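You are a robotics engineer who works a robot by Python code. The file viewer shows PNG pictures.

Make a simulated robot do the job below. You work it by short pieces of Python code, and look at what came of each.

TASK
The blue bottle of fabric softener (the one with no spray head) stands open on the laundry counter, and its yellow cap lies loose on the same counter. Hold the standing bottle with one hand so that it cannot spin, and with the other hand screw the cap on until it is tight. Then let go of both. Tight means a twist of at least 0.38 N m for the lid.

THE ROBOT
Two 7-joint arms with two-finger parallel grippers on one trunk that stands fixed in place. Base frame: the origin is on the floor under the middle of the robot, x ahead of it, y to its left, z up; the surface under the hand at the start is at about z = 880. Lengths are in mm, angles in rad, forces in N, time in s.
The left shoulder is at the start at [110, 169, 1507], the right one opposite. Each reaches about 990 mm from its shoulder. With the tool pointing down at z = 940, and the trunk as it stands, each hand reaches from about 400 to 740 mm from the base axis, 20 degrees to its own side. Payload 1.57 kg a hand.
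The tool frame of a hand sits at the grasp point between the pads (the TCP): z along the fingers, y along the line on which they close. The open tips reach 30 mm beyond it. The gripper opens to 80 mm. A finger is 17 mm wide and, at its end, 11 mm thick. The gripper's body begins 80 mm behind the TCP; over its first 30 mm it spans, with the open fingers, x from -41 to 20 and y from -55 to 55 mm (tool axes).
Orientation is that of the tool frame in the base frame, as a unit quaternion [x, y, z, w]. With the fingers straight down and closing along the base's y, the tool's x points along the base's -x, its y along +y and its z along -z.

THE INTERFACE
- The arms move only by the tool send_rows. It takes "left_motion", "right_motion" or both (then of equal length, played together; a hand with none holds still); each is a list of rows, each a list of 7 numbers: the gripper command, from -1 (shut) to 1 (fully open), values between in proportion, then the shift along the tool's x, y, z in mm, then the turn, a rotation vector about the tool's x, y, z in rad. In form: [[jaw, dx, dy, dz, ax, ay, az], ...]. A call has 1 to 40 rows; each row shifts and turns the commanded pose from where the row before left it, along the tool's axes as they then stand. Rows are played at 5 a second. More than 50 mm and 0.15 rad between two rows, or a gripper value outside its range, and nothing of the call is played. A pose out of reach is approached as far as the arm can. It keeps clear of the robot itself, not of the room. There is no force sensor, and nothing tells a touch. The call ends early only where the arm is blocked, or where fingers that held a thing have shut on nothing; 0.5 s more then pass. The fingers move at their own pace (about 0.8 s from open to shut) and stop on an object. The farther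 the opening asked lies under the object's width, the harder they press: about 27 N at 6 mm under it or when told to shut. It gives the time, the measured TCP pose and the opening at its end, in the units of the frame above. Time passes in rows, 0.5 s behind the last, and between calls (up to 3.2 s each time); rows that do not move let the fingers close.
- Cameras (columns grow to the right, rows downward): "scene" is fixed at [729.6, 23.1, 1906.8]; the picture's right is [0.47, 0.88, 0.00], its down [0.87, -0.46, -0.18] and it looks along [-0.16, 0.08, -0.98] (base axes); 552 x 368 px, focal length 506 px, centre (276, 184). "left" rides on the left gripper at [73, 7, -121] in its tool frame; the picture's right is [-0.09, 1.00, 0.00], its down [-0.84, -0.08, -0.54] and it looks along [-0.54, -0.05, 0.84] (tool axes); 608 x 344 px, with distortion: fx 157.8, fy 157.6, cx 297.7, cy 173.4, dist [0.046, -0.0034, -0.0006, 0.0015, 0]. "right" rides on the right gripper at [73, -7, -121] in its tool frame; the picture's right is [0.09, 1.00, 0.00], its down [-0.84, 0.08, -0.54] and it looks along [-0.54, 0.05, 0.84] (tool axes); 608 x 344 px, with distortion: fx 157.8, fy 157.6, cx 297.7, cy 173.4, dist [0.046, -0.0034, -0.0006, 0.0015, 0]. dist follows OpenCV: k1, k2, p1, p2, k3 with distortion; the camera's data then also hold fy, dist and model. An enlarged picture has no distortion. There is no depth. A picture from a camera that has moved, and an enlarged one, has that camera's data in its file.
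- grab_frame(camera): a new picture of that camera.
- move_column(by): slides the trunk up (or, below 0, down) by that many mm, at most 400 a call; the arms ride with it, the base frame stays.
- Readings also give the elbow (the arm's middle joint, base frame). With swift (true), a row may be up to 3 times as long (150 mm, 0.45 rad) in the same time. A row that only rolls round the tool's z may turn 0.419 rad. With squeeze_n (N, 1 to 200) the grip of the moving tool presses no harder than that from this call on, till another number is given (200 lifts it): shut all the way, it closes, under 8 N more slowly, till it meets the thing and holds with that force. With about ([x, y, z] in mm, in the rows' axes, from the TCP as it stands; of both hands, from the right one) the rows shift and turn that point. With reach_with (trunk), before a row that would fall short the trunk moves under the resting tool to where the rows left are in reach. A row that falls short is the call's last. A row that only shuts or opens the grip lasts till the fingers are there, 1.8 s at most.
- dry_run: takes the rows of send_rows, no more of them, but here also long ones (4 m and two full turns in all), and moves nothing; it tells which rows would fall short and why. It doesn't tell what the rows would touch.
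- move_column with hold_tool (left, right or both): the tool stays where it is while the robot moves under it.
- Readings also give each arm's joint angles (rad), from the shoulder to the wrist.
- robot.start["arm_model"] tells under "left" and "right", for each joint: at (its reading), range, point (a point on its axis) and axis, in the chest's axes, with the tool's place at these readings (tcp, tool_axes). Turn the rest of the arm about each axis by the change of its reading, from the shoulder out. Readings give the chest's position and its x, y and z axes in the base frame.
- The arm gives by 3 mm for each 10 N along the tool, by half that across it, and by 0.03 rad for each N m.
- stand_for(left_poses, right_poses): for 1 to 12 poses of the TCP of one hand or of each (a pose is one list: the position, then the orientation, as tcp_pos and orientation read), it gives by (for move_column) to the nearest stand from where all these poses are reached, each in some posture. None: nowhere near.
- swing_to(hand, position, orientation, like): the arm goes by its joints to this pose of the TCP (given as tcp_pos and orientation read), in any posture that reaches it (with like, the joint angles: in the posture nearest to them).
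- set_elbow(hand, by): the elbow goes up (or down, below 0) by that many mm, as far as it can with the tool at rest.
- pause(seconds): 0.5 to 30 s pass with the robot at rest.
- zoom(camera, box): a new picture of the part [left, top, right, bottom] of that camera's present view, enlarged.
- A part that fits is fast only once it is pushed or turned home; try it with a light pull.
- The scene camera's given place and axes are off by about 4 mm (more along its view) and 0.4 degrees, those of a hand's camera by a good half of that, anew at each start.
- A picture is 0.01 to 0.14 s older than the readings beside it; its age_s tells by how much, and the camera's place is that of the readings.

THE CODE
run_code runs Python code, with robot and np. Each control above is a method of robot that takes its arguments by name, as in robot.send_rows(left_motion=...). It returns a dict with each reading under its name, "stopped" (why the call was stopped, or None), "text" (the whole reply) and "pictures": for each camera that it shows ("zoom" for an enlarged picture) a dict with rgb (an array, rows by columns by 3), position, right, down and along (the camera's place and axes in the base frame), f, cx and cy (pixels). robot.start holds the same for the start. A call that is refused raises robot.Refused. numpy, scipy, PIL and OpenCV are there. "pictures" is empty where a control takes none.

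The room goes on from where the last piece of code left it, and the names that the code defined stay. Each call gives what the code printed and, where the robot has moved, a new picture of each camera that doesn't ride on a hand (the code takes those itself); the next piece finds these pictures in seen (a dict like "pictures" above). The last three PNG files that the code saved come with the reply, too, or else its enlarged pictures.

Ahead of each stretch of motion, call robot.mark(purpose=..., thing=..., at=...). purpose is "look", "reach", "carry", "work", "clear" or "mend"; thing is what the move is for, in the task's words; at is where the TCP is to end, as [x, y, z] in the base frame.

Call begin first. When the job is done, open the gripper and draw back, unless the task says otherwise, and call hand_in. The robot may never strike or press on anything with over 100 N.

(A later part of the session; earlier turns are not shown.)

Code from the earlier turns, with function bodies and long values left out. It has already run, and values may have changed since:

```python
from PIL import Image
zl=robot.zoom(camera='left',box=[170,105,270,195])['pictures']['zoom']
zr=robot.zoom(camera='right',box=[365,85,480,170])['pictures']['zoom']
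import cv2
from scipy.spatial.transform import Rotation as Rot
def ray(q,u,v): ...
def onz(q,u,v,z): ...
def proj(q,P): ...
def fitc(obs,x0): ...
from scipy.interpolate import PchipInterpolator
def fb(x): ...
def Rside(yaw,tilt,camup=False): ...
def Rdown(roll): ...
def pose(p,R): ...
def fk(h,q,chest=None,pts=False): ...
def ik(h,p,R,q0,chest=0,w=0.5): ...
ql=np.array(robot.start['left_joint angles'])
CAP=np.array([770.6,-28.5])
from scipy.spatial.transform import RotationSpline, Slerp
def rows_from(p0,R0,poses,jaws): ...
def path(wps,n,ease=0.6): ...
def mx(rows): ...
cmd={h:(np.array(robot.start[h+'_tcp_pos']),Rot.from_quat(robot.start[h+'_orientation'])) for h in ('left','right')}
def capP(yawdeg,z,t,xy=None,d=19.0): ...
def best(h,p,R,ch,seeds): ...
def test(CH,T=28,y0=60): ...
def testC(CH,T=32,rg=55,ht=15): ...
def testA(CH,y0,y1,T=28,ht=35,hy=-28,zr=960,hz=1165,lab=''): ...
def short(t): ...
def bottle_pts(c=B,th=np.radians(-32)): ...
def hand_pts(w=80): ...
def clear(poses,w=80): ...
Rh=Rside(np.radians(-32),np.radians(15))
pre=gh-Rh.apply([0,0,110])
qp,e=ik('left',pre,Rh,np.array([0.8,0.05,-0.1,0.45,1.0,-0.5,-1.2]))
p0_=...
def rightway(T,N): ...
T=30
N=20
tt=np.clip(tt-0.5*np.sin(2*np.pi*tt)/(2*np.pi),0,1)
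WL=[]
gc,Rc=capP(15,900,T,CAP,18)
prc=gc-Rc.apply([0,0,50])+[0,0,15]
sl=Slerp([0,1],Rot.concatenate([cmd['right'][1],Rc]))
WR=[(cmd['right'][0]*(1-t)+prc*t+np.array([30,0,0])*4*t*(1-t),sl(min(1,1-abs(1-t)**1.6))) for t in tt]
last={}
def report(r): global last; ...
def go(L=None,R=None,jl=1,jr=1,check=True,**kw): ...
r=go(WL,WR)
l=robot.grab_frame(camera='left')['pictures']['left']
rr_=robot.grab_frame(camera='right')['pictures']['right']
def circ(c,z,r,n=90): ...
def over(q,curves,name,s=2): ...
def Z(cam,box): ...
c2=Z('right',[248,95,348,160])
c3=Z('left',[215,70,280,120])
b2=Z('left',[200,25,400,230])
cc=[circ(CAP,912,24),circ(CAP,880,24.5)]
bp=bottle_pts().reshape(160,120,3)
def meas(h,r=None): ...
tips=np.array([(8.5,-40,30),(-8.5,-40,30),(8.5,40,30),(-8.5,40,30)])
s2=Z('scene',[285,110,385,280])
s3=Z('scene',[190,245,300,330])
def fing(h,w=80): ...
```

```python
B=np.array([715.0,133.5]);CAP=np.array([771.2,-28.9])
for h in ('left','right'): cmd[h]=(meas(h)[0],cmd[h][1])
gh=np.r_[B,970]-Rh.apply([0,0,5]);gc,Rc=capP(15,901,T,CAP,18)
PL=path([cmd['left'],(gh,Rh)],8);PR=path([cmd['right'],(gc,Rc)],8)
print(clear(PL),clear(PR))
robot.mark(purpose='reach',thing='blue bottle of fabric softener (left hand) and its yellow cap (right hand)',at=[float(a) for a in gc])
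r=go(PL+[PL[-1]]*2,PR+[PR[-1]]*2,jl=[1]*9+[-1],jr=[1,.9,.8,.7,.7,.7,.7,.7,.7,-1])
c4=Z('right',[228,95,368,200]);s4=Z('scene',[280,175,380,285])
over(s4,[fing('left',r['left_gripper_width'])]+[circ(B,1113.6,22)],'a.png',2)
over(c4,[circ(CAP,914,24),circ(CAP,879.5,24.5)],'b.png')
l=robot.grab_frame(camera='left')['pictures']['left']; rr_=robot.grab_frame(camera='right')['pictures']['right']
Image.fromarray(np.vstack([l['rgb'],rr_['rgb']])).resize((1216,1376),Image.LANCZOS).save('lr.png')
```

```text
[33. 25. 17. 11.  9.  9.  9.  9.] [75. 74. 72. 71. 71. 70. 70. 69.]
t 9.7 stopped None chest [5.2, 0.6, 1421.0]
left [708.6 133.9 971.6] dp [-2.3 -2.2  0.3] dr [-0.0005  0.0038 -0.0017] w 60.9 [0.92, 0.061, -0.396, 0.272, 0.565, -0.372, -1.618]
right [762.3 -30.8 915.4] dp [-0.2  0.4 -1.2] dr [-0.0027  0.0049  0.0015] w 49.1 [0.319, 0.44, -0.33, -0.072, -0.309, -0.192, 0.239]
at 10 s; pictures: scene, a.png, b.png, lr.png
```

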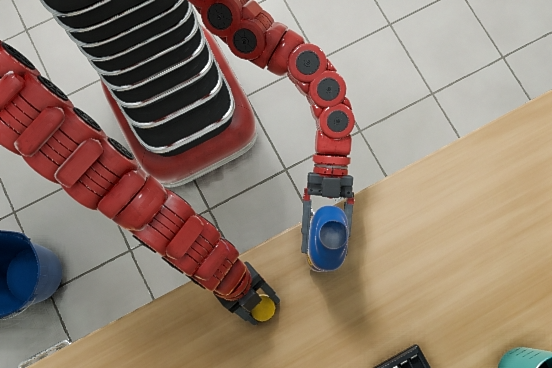

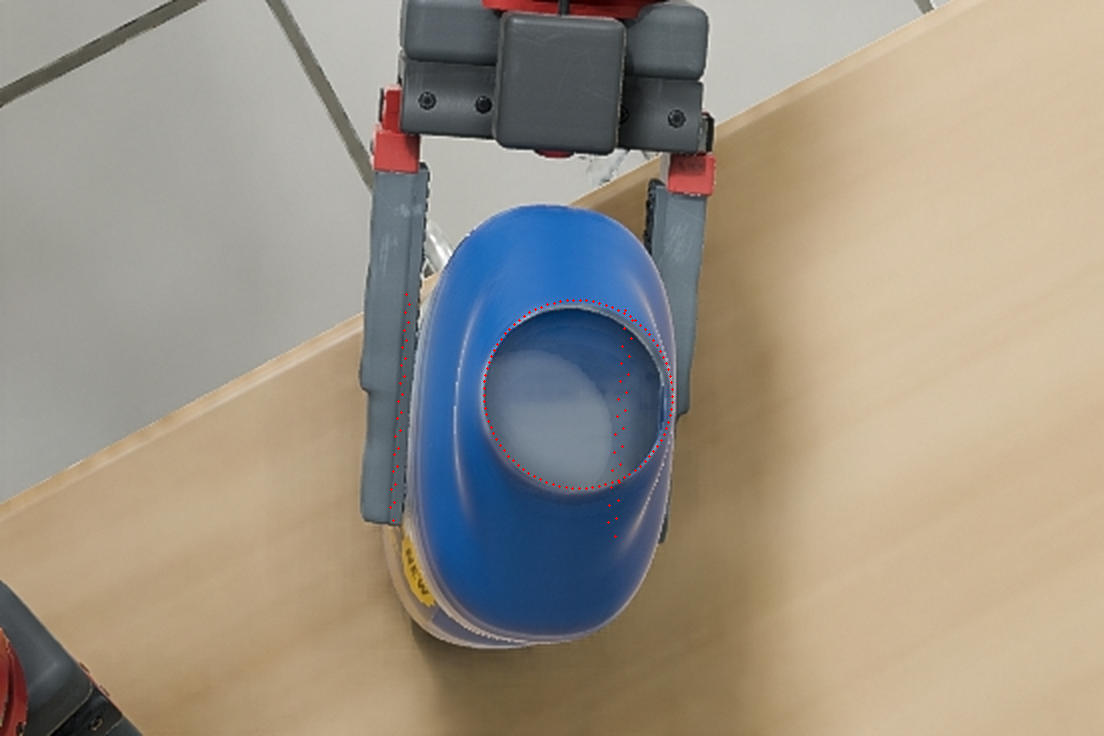

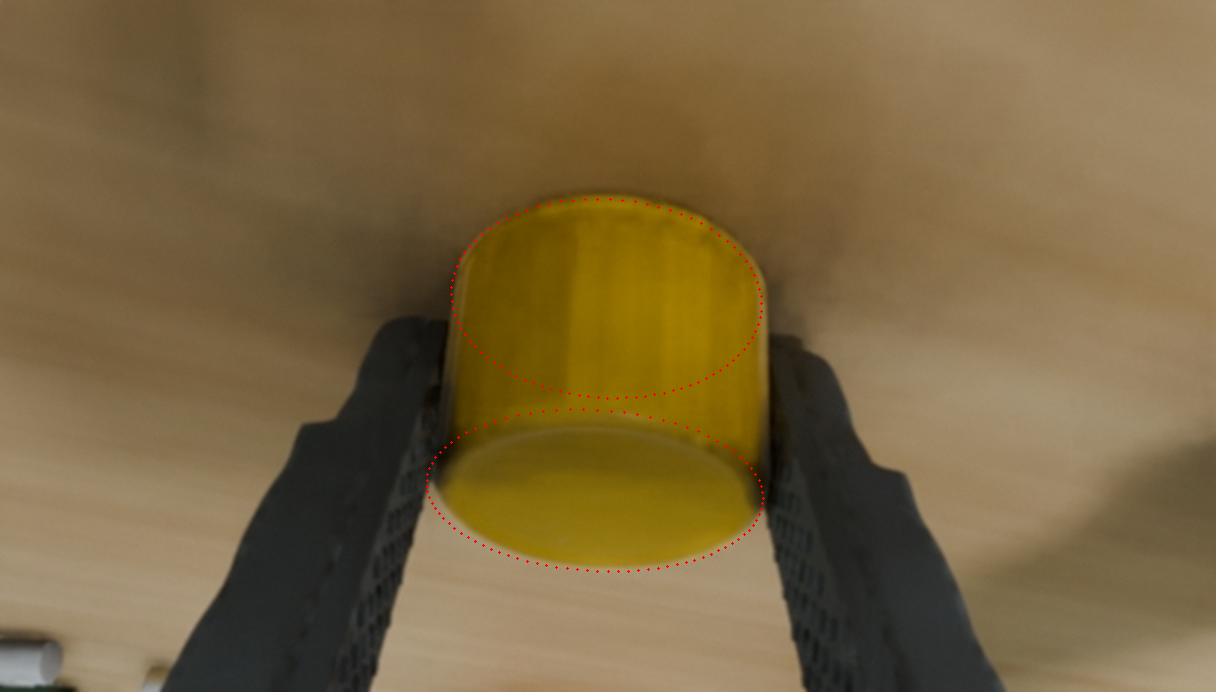

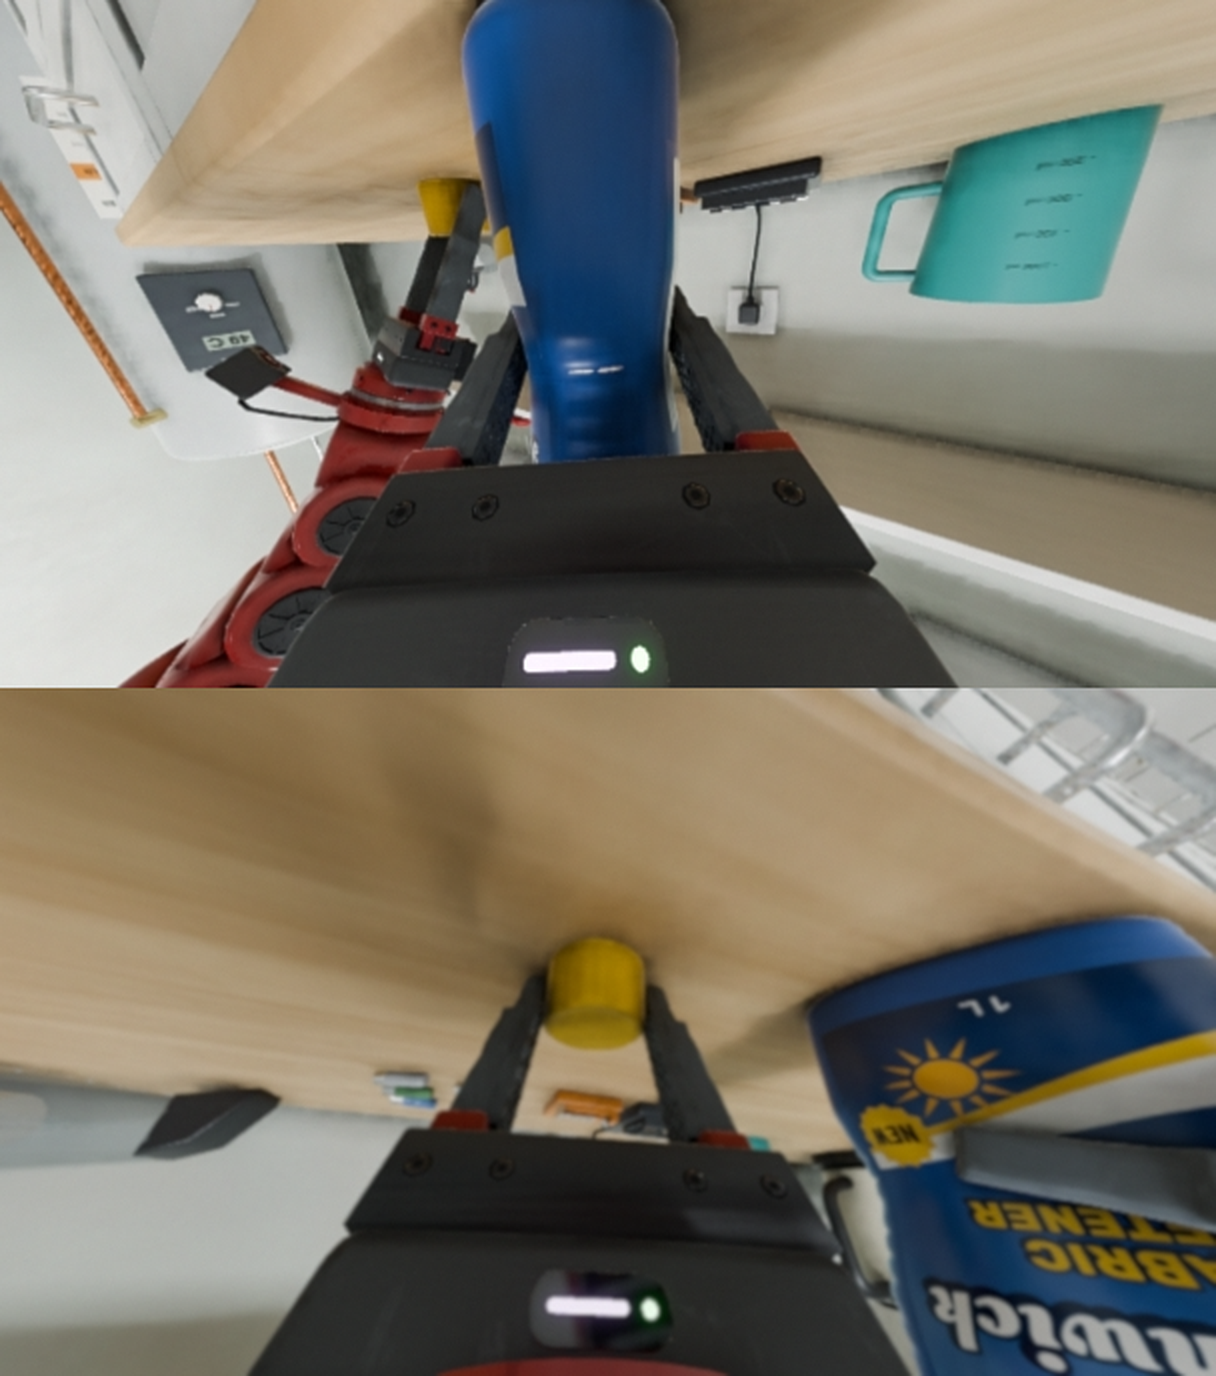

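```python
def camR(q): return Rot.from_matrix(np.c_[q['right'],q['down'],q['along']])
mount={'left':np.array([73,7,-121.]),'right':np.array([73,-7,-121.])}
for h,items in (('left',[(zl,(np.array(robot.start['left_tcp_pos']),Rdown(0))),(b2,(pre,Rh)),(l,(gh,Rh))]),('right',[(zr,(np.array(robot.start['right_tcp_pos']),Rdown(0))),(c2,(prc,Rc)),(c4,(gc,Rc))])):
    for q,(p,R) in items:
        print(h,(q['position']-R.apply(mount[h])-p).round(1),(R.inv()*camR(q)).as_rotvec().round(4))
print(c4['position'],rr_['position'])
```

```text
left [-0.5  0.6 -1.6] [-0.432  -0.4748  1.6121]
left [-4.3 -0.4  0.2] [-0.4288 -0.4727  1.6139]
left [-1.6 -0.7  0.6] [-0.4298 -0.4717  1.6107]
right [0.6 1.  2.1] [-0.4614 -0.4203  1.4341]
right [-1.9 -0.5  2.7] [-0.4651 -0.4246  1.4344]
right [-0.4  1.4  0.4] [-0.459  -0.4188  1.4346]
[644.4 -68.6 985.3] [644.4 -68.6 985.3]
at 10 s; pictures: none, as the robot has not moved
```

```python
def cp(yawdeg,z,xy=None): return capP(yawdeg,z,T,B if xy is None else xy,18)
Y0=81
B=np.array([715.3,133.2])
N=14;tt=np.arange(1,N+1)/N;tt=np.clip(tt-0.7*np.sin(2*np.pi*tt)/(2*np.pi),0,1)
zs_=PchipInterpolator([0,.3,.6,.78,1],[901,1025,1135,1163,1160])(tt);fs=PchipInterpolator([0,.3,.6,.78,1],[0,.04,.27,.62,1])(tt)
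PR=[cp(15+(Y0-15)*min(1,t*1.1),z,CAP*(1-f)+B*f) for t,z,f in zip(tt,zs_,fs)]
print(clear(PR,50),mx(rows_from(*cmd['right'],PR,-1)))
ext=[cp(y,1115) for y in list(np.linspace(Y0,-28,7))+list(np.linspace(-28,Y0,7))[1:]+list(np.linspace(Y0,-28,7))[1:]]
d=robot.dry_run(right_motion=rows_from(*cmd['right'],PR+ext,-1));print(short(d['text']))
if 'every row' in d['text'] and clear(PR,50).min()>20:
    robot.mark(purpose='carry',thing='yellow cap',at=[float(a) for a in PR[-1][0]])
    r=go(R=PR,jr=-1)
    c5=Z('right',[218,60,378,200]);s5=Z('scene',[280,175,390,285])
    over(s5,[circ(B,1113.6,22),circ(B,1173,24)],'a.png',2)
    over(c5,[circ(B,1173,24),circ(B,1138.5,24.5),circ(B,1113.6,22)],'b.png')
```

```text
[70. 71. 74. 83. 78. 74. 77. 68. 51. 42. 35. 34. 33. 32.] (np.float64(50.1), np.float64(0.152))
every row is in reach
Traceback (most recent call last):
  File "code22", line 13, in <module>
    r=go(R=PR,jr=-1)
  File "code17", line 26, in go
    r=robot.send_rows(**a,**kw)
Refused: row 7 steps farther than a row can; nothing moved
at 10 s; pictures: scene
```

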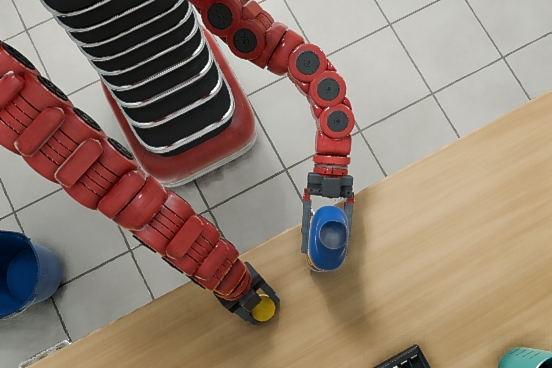

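```python
N=17;tt=np.arange(1,N+1)/N;tt=np.clip(tt-0.7*np.sin(2*np.pi*tt)/(2*np.pi),0,1)
zs_=PchipInterpolator([0,.3,.6,.78,1],[901,1025,1135,1163,1160])(tt);fs=PchipInterpolator([0,.3,.6,.78,1],[0,.04,.27,.62,1])(tt)
PR=[cp(15+(Y0-15)*min(1,t*1.1),z,CAP*(1-f)+B*f) for t,z,f in zip(tt,zs_,fs)]
print(clear(PR,50).min(),mx(rows_from(*cmd['right'],PR,-1)))
robot.mark(purpose='carry',thing='yellow cap',at=[float(a) for a in PR[-1][0]])
r=go(R=PR,jr=-1)
c5=Z('right',[218,60,378,200]);s5=Z('scene',[280,175,390,285])
over(s5,[circ(B,1113.6,22),circ(B,1173,24)],'a.png',2)
over(c5,[circ(B,1173,24),circ(B,1138.5,24.5),circ(B,1113.6,22)],'b.png')
```

```text
32.0 (np.float64(41.4), np.float64(0.126))
t 13.6 stopped None chest [3.0, 1.1, 1421.9]
left [706.6 145.4 975.5] dp [-4.3  9.3  4.2] dr [-0.0491  0.0015  0.0053] w 61.3 [0.956, 0.061, -0.394, 0.267, 0.602, -0.379, -1.613]
right [ 717.   119.7 1178.6] dp [ 3.1 -4.6  3. ] dr [-0.0136 -0.0079 -0.0065] w 49.1 [0.093, 0.567, -0.234, 0.019, 0.489, -0.494, -1.005]
at 14 s; pictures: scene, a.png, b.png
```

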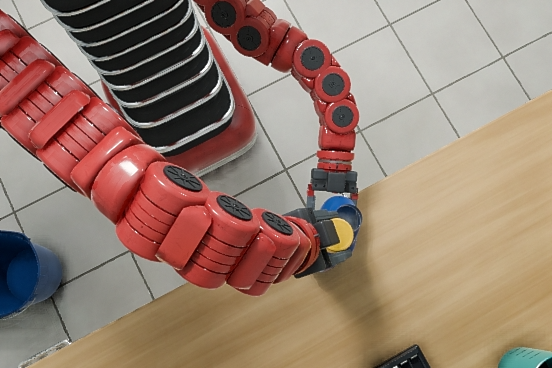

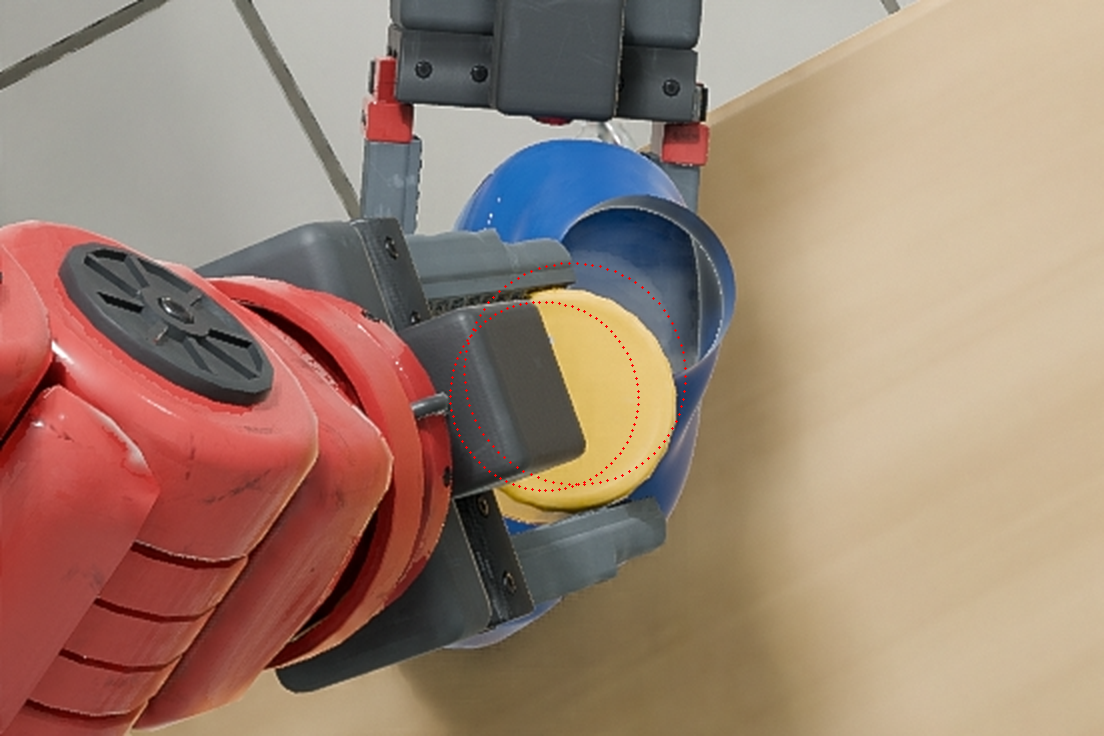

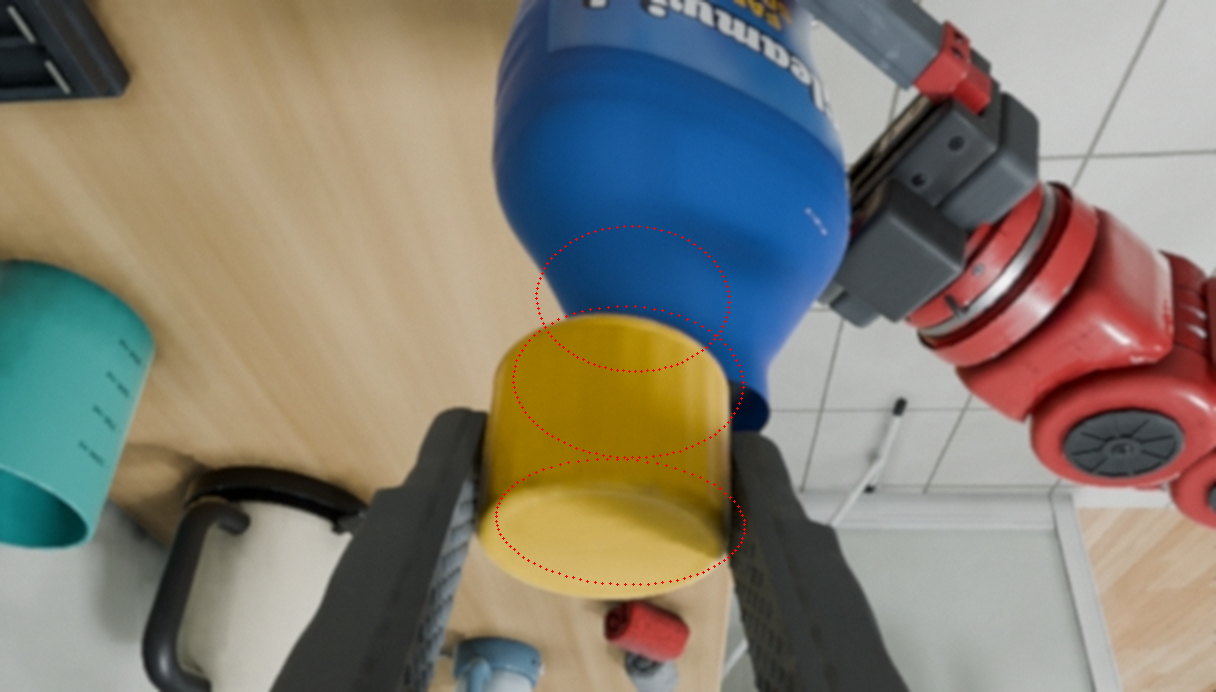

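```python
u=(CAP-B)/np.linalg.norm(CAP-B)
PR=[cp(Y0,1160+dz,B+u*s_) for s_,dz in ((5,0),(12,0),(20,0),(28,0),(36,0),(44,0),(51,3),(55,12),(55,23),(55,32))]
robot.mark(purpose='mend',thing='yellow cap',at=[float(a) for a in PR[-1][0]])
r=go(R=PR,jr=-1)
c5=Z('right',[218,30,398,200]);s5=Z('scene',[280,175,380,285])
over(s5,[circ(B,1113.6,22)],'a.png',2)
over(c5,[circ(B,1113.6,22)],'b.png')
l2=robot.grab_frame(camera='left')['pictures']['left']
Image.fromarray(np.vstack([l['rgb'],l2['rgb']])).resize((1216,1376),Image.LANCZOS).save('lr.png')
```

```text
t 16.8 stopped None chest [4.7, -0.2, 1421.7]
left [711.  135.8 971.6] dp [ 0.1 -0.3  0.3] dr [ 0.0057 -0.0051 -0.0034] w 61.1 [0.918, 0.061, -0.394, 0.274, 0.572, -0.372, -1.632]
right [ 731.    70.7 1204.1] dp [-0.8 -1.6 -3.5] dr [-0.0024  0.0028 -0.0005] w 49.1 [0.077, 0.557, -0.159, 0.061, 0.51, -0.557, -1.058]
at 17 s; pictures: scene, a.png, b.png, lr.png
```

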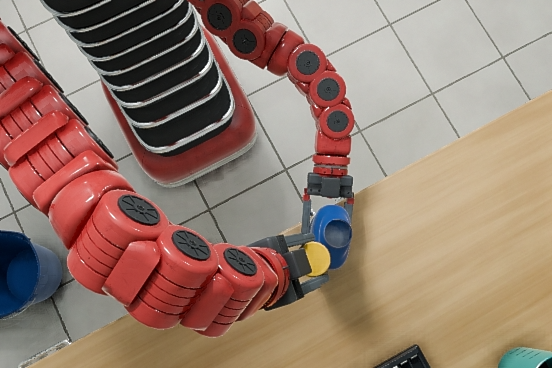

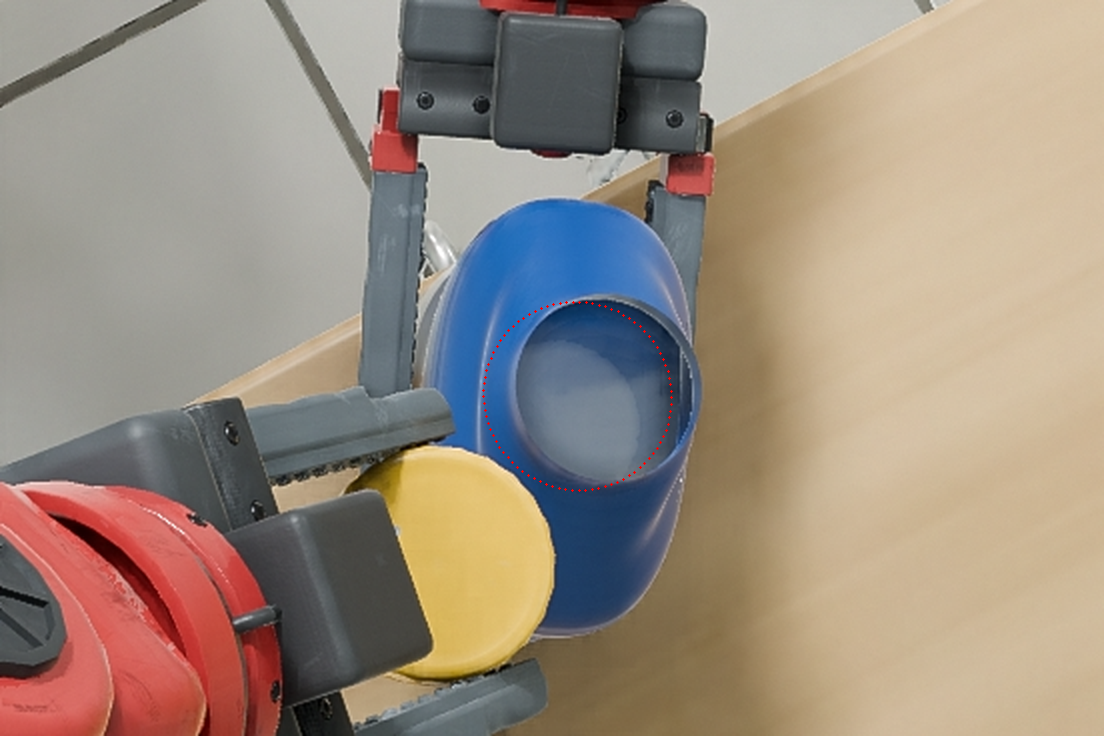

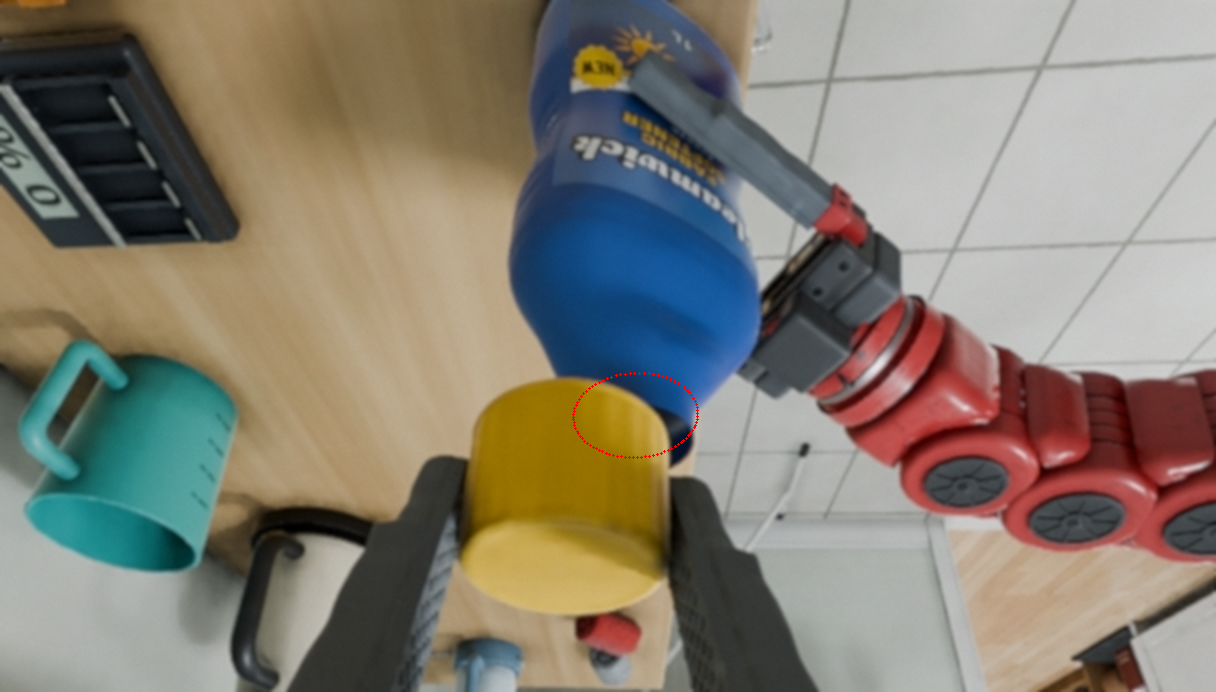

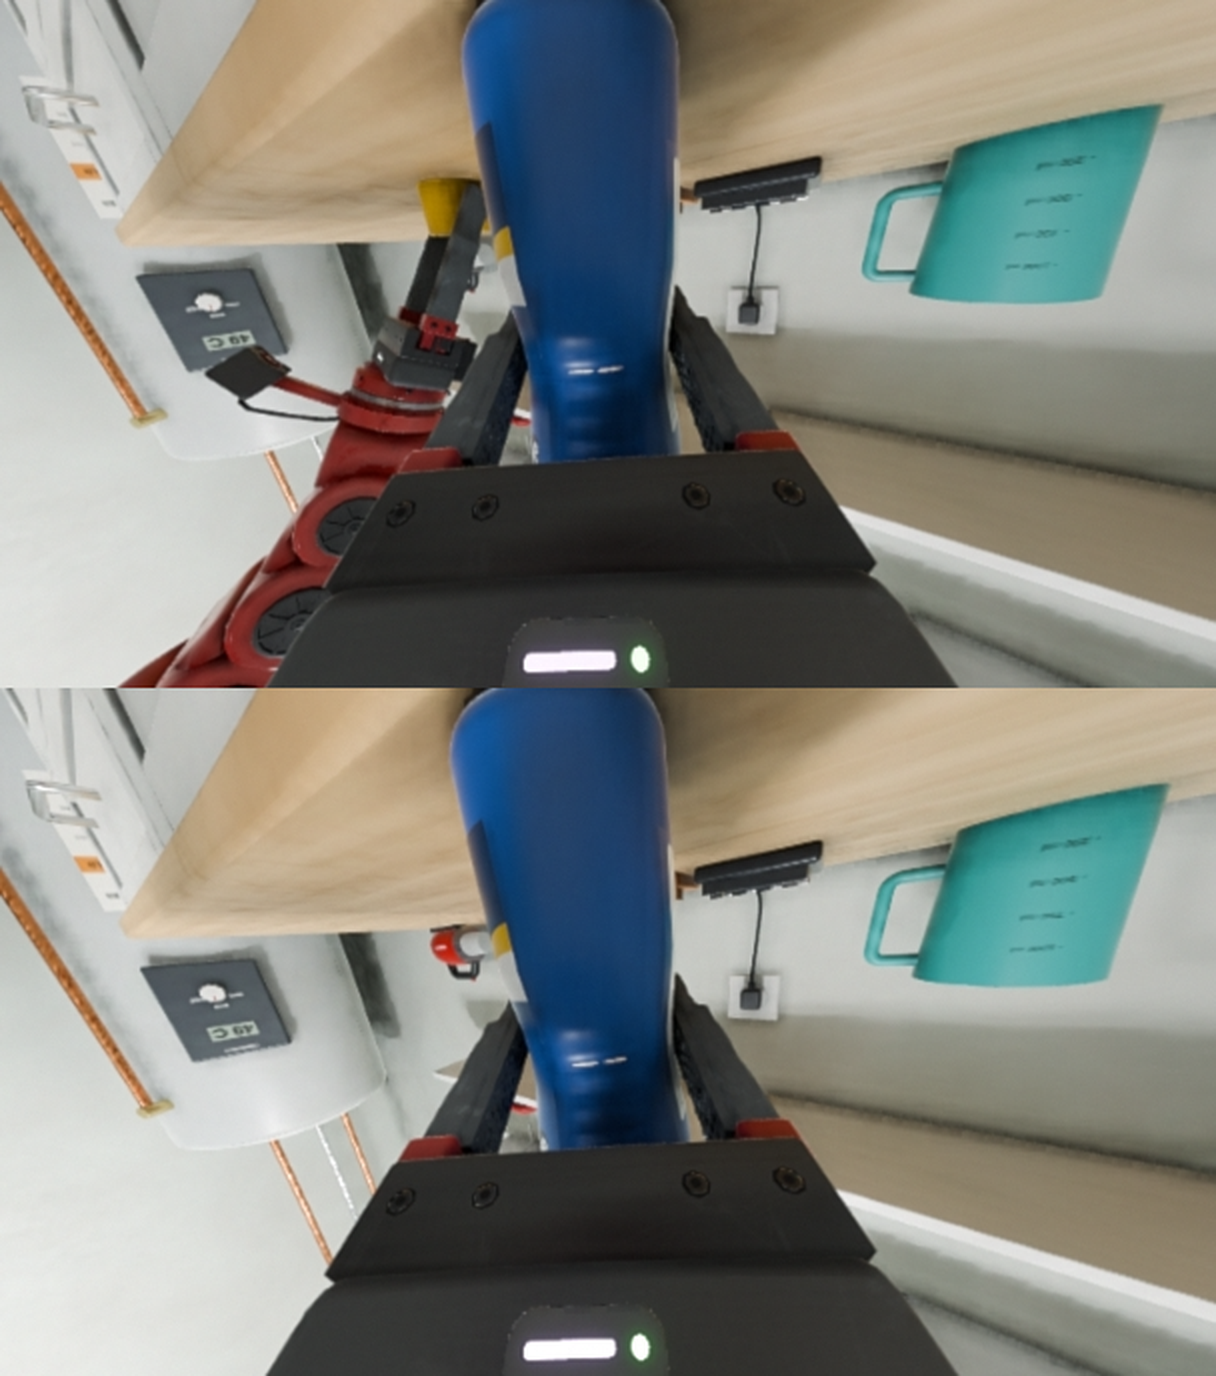

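```python
robot.mark(purpose='mend',thing='blue bottle of fabric softener',at=[float(a) for a in gh])
r=go(L=[cmd['left']]*7,jl=[0.8]*6+[-1])
c6=Z('right',[228,95,368,200]);s6=Z('scene',[280,175,380,285])
over(s6,[circ(B,1113.6,22)],'a.png',2)
def ymask(q):
    h=cv2.cvtColor(cv2.GaussianBlur(q['rgb'],(3,3),0),cv2.COLOR_RGB2HSV)
    m=((h[...,0]>=19)&(h[...,0]<=32)&(h[...,1]>135)&(h[...,2]>50)).astype(np.uint8)
    m=cv2.morphologyEx(m,cv2.MORPH_OPEN,np.ones((5,5),np.uint8))
    cs_,_=cv2.findContours(m,cv2.RETR_EXTERNAL,cv2.CHAIN_APPROX_NONE);return max(cs_,key=cv2.contourArea)[:,0,:]
c6t=dict(c4);c6t['rgb']=c6['rgb']
over(c6t,[circ(CAP,914,24),circ(CAP,879.5,24.5)],'b.png')
l2=robot.grab_frame(camera='left')['pictures']['left']
Image.fromarray(np.vstack([l['rgb'],l2['rgb']])).save('lr.png')
```

```text
t 19.4 stopped None chest [4.5, -0.5, 1421.6]
left [709.2 135.  972.1] dp [-1.7 -1.1  0.8] dr [-0.0023  0.0031 -0.0033] w 60.8 [0.92, 0.061, -0.394, 0.274, 0.571, -0.375, -1.62]
right [ 731.1   70.5 1204.5] dp [-0.7 -1.8 -3.1] dr [-0.0024  0.0028 -0.0005] w 49.1 [0.075, 0.557, -0.157, 0.059, 0.511, -0.557, -1.059]
at 19 s; pictures: scene, a.png, b.png, lr.png
```

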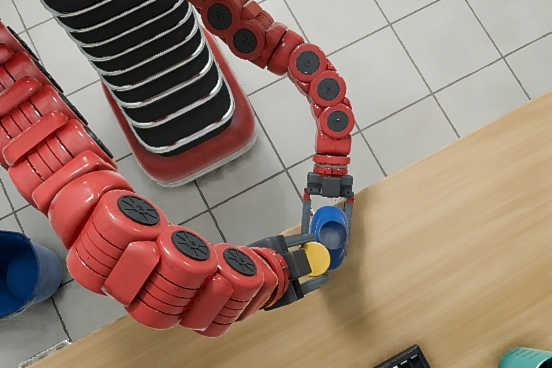

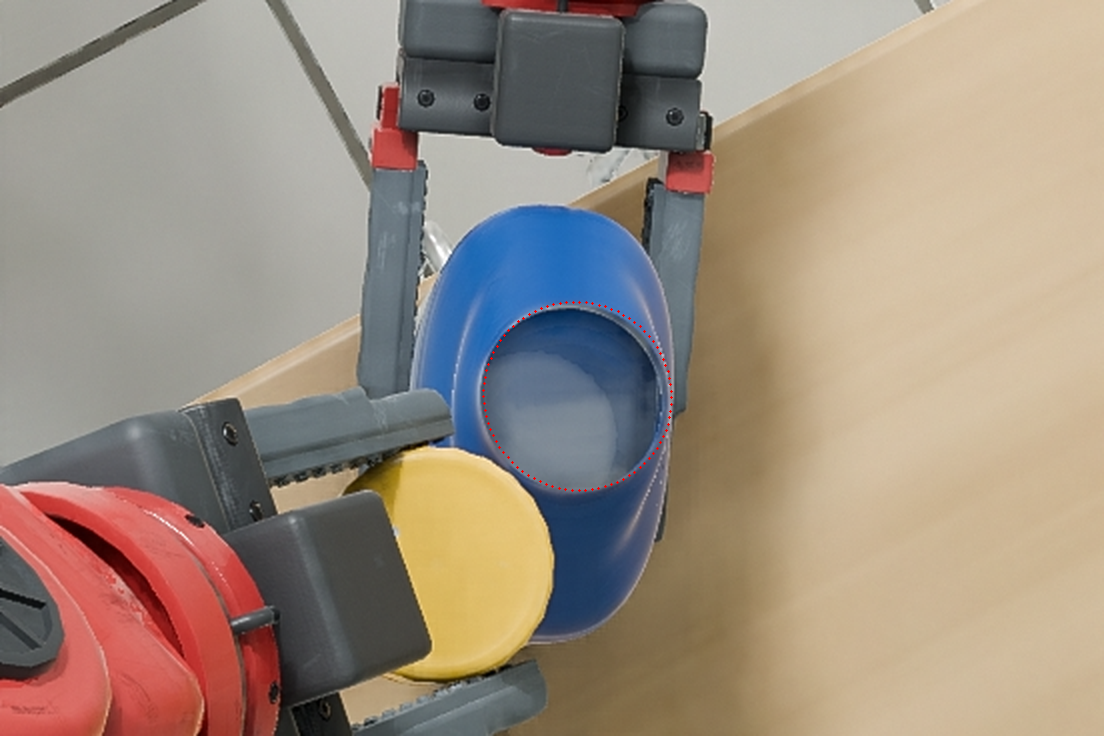

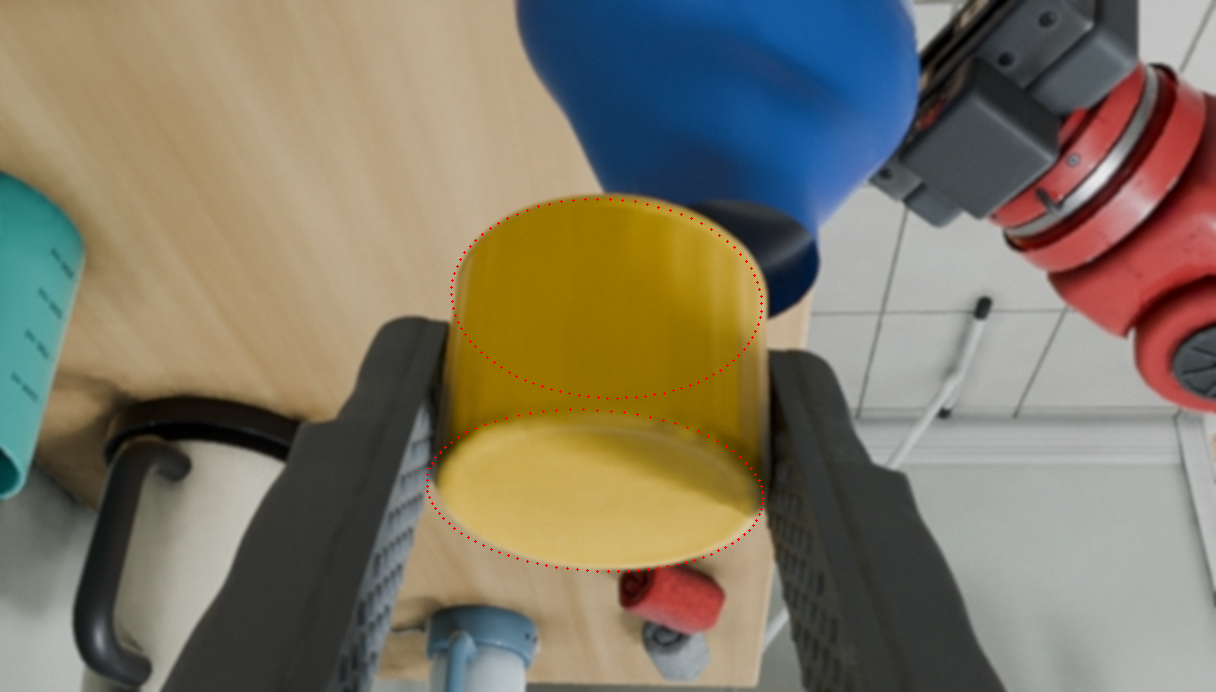

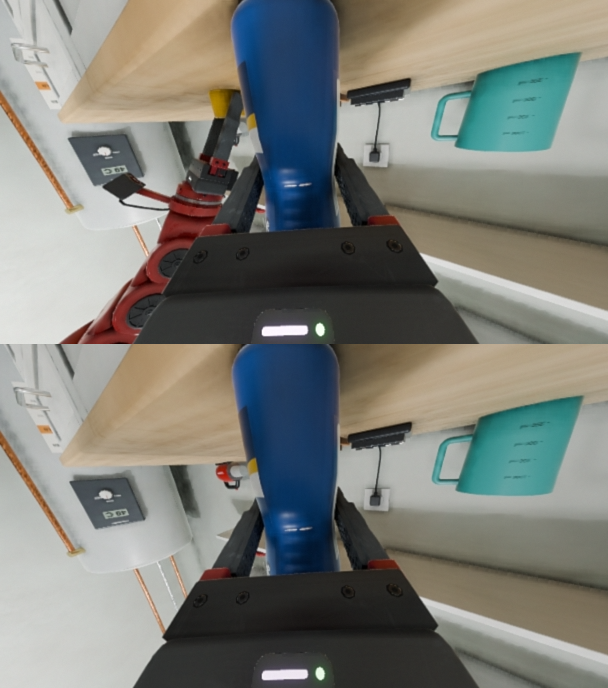

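```python
B=np.array([715.5,132.7])
PR=path([cmd['right'],cp(Y0,1194)],6)
robot.mark(purpose='carry',thing='yellow cap',at=[float(a) for a in PR[-1][0]])
r=go(R=PR,jr=-1)
def look(zc_,name=''):
    global c7,s7
    c7=Z('right',[228,80,368,185]);s7=Z('scene',[300,200,372,272])
    over(s7,[circ(B,1113.6,22),circ(B,zc_+13,24)],'a.png',2)
    over(c7,[circ(B,zc_+13,24),circ(B,zc_-21.5,24.5),circ(B,1113.6,22)],'b.png')
look(1194)
```

```text
t 21.0 stopped None chest [4.5, -0.0, 1421.7]
left [709.4 135.5 972.1] dp [-1.5 -0.6  0.8] dr [-0.0007  0.0043 -0.0052] w 60.8 [0.918, 0.061, -0.394, 0.274, 0.567, -0.374, -1.618]
right [ 713.9  125.1 1206.5] dp [-0.2  1.3 -3.1] dr [-0.003  -0.0002  0.0002] w 49.1 [0.061, 0.562, -0.211, 0.056, 0.492, -0.536, -0.956]
at 21 s; pictures: scene, a.png, b.png
```

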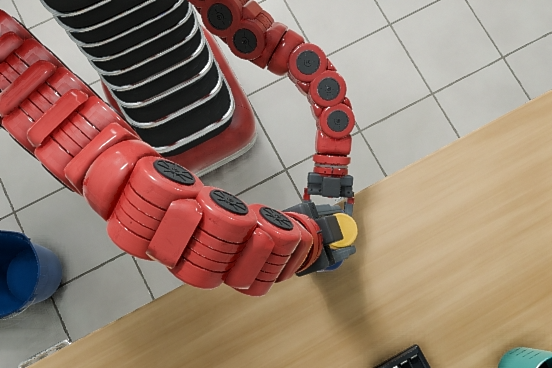

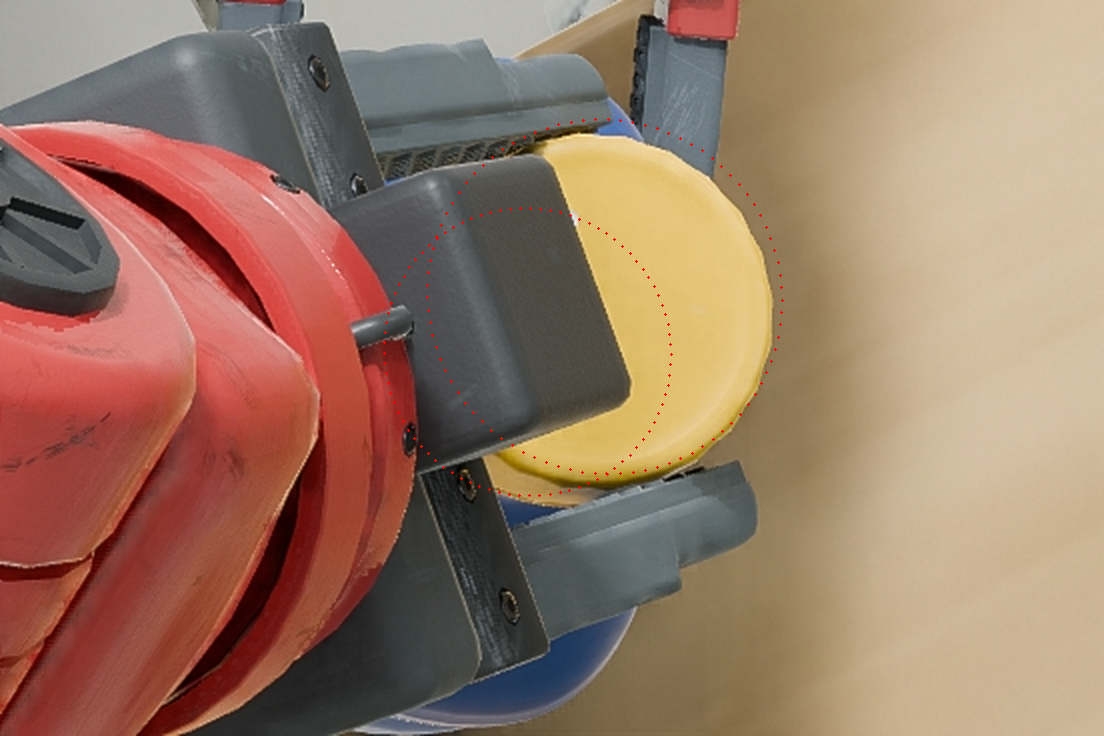

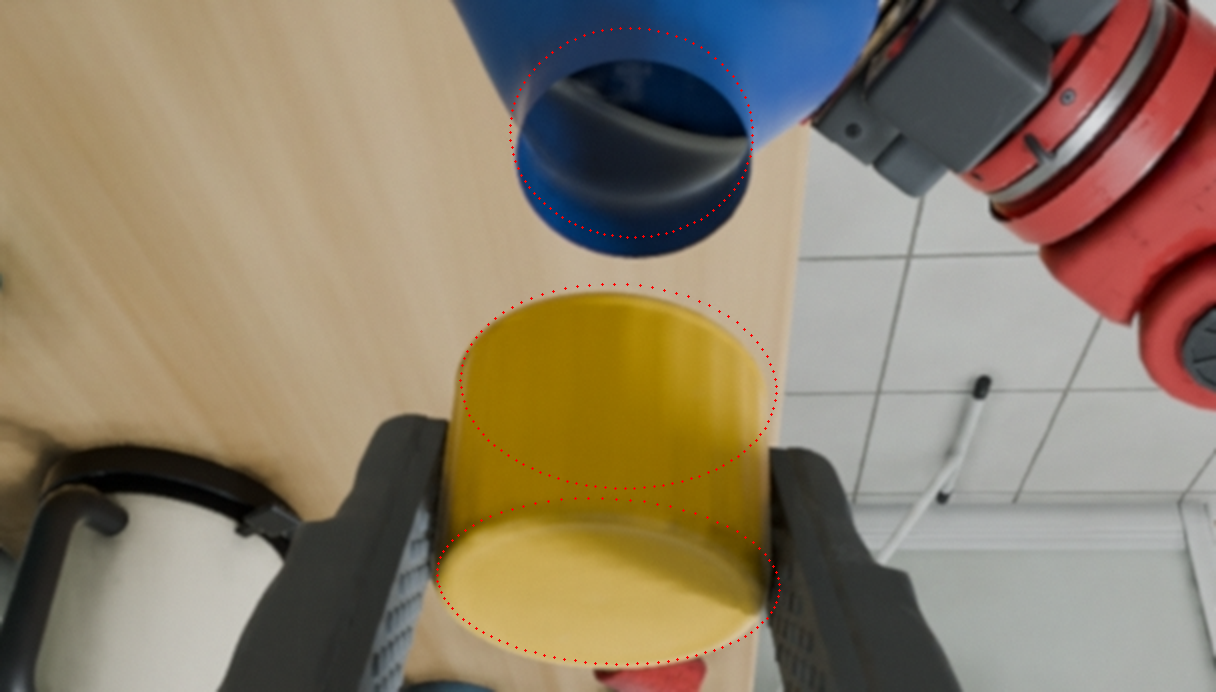

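```python
Bc=np.array([714.4,134.0])
PR=path([cmd['right'],cp(Y0,1180,Bc),cp(Y0,1166,Bc)],5)
robot.mark(purpose='carry',thing='yellow cap',at=[float(a) for a in PR[-1][0]])
r=go(R=PR,jr=-1)
look(1163)
```

```text
t 22.5 stopped None chest [4.5, -0.0, 1421.7]
left [710.1 135.6 971.6] dp [-0.8 -0.5  0.3] dr [-0.0004  0.0055 -0.0047] w 60.8 [0.918, 0.061, -0.394, 0.274, 0.567, -0.374, -1.618]
right [ 712.3  124.9 1178.1] dp [-0.7 -0.2 -3.5] dr [-0.0027  0.0001 -0.0013] w 49.1 [0.077, 0.536, -0.225, 0.066, 0.459, -0.527, -0.962]
at 23 s; pictures: scene, a.png, b.png
```

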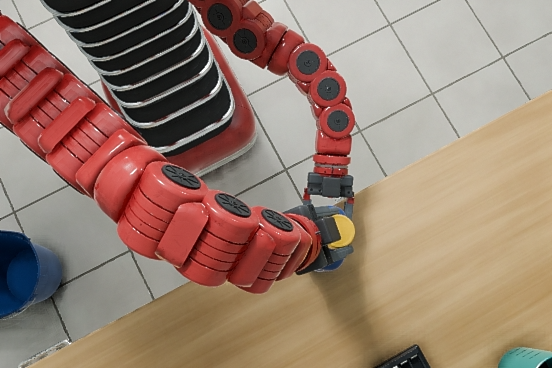

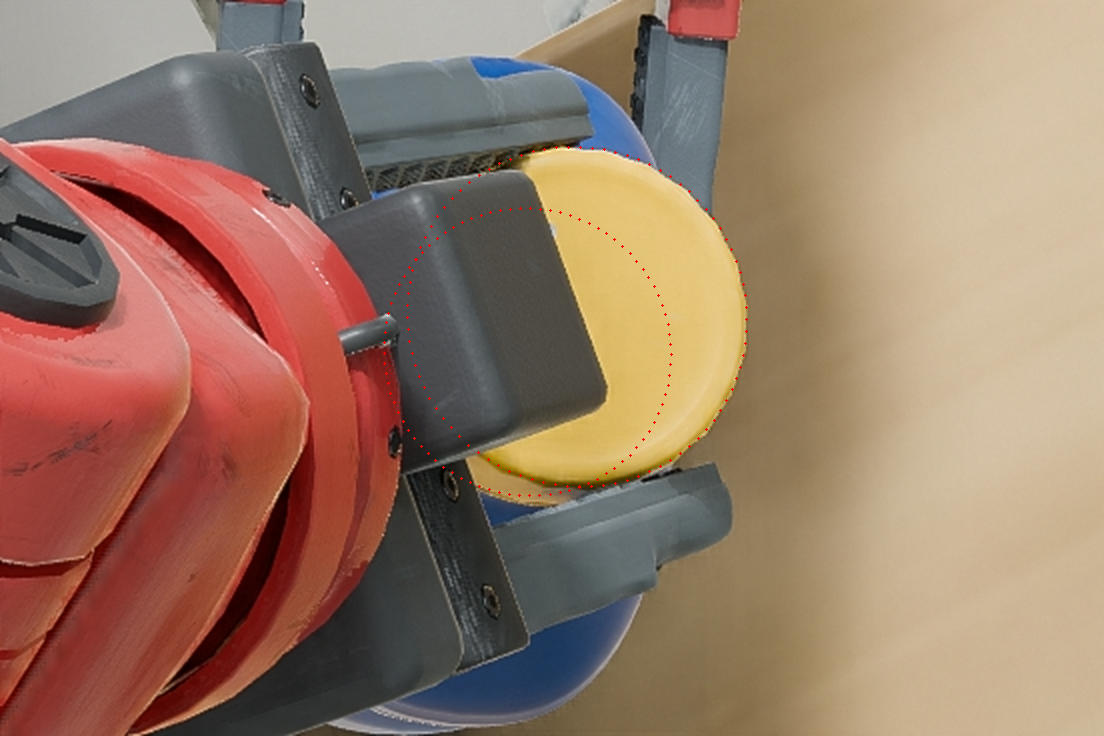

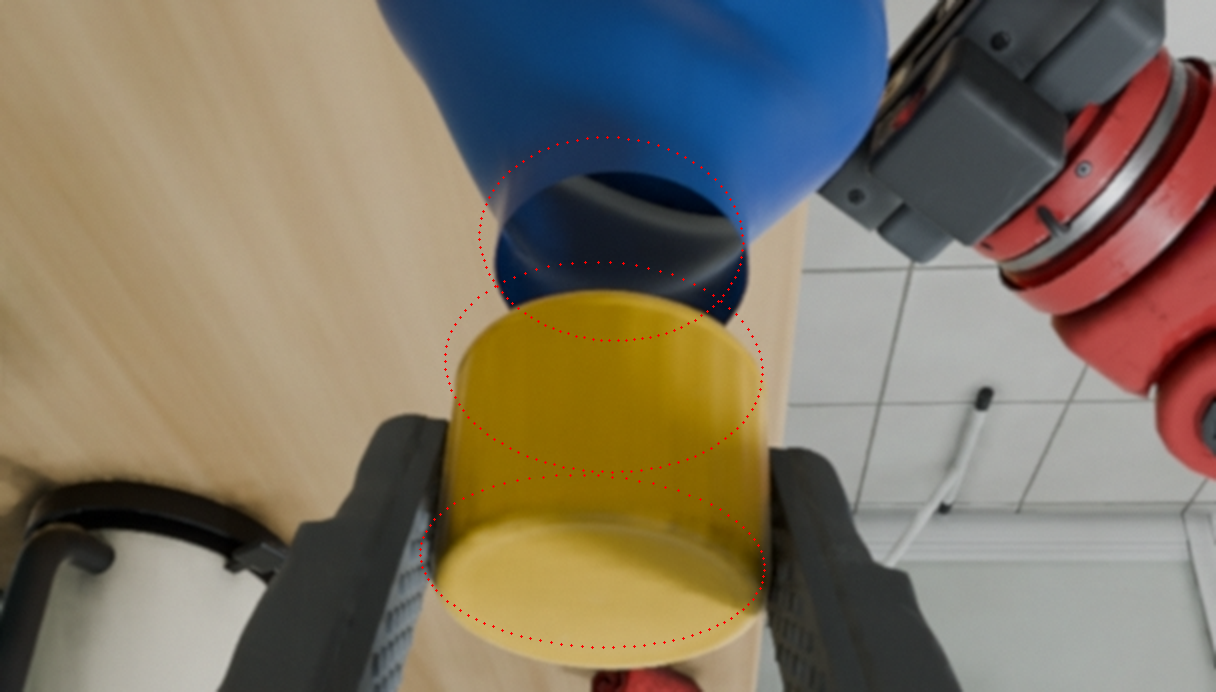

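```python
robot.mark(purpose='carry',thing='yellow cap',at=[float(a) for a in cp(Y0,1146,Bc)[0]])
for zc_,n in ((1157,3),(1150,2),(1145,2)):
    r=go(R=path([cmd['right'],cp(Y0,zc_,Bc)],n,0),jr=-1)
    dz=r['right_tcp_pos'][2]-cmd['right'][0][2]
    if dz>-1.8 or r['stopped']: break
print(zc_,dz);look(zc_+dz)
```

```text
t 23.5 stopped None chest [4.5, -0.0, 1421.7]
left [710.1 135.6 971.6] dp [-0.8 -0.5  0.3] dr [-0.0007  0.0043 -0.0052] w 60.8 [0.918, 0.061, -0.394, 0.274, 0.567, -0.374, -1.618]
right [ 712.   125.4 1170.2] dp [-1.   0.3 -2.4] dr [-0.0024  0.0028 -0.0005] w 49.1 [0.075, 0.531, -0.225, 0.066, 0.452, -0.524, -0.97]
t 24.3 stopped None chest [4.5, -0.0, 1421.7]
left [710.1 135.6 971.6] dp [-0.8 -0.5  0.3] dr [-0.0007  0.0043 -0.0052] w 60.8 [0.918, 0.061, -0.394, 0.274, 0.567, -0.374, -1.618]
right [ 712.1  124.8 1162.4] dp [-0.9 -0.3 -3.2] dr [-0.0024  0.0028 -0.0005] w 49.1 [0.077, 0.525, -0.227, 0.068, 0.445, -0.52, -0.976]
t 25.0 stopped None chest [4.6, -0.0, 1421.7]
left [710.1 135.7 971.6] dp [-0.8 -0.4  0.3] dr [-0.0007  0.0043 -0.0052] w 60.8 [0.918, 0.061, -0.394, 0.274, 0.567, -0.375, -1.618]
right [ 713.1  126.7 1158.1] dp [ 0.1  1.6 -2.5] dr [-0.0024  0.0028 -0.0005] w 49.1 [0.075, 0.522, -0.227, 0.066, 0.442, -0.517, -0.981]
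1145 -2.4884572681198733
at 25 s; pictures: scene, a.png, b.png
```

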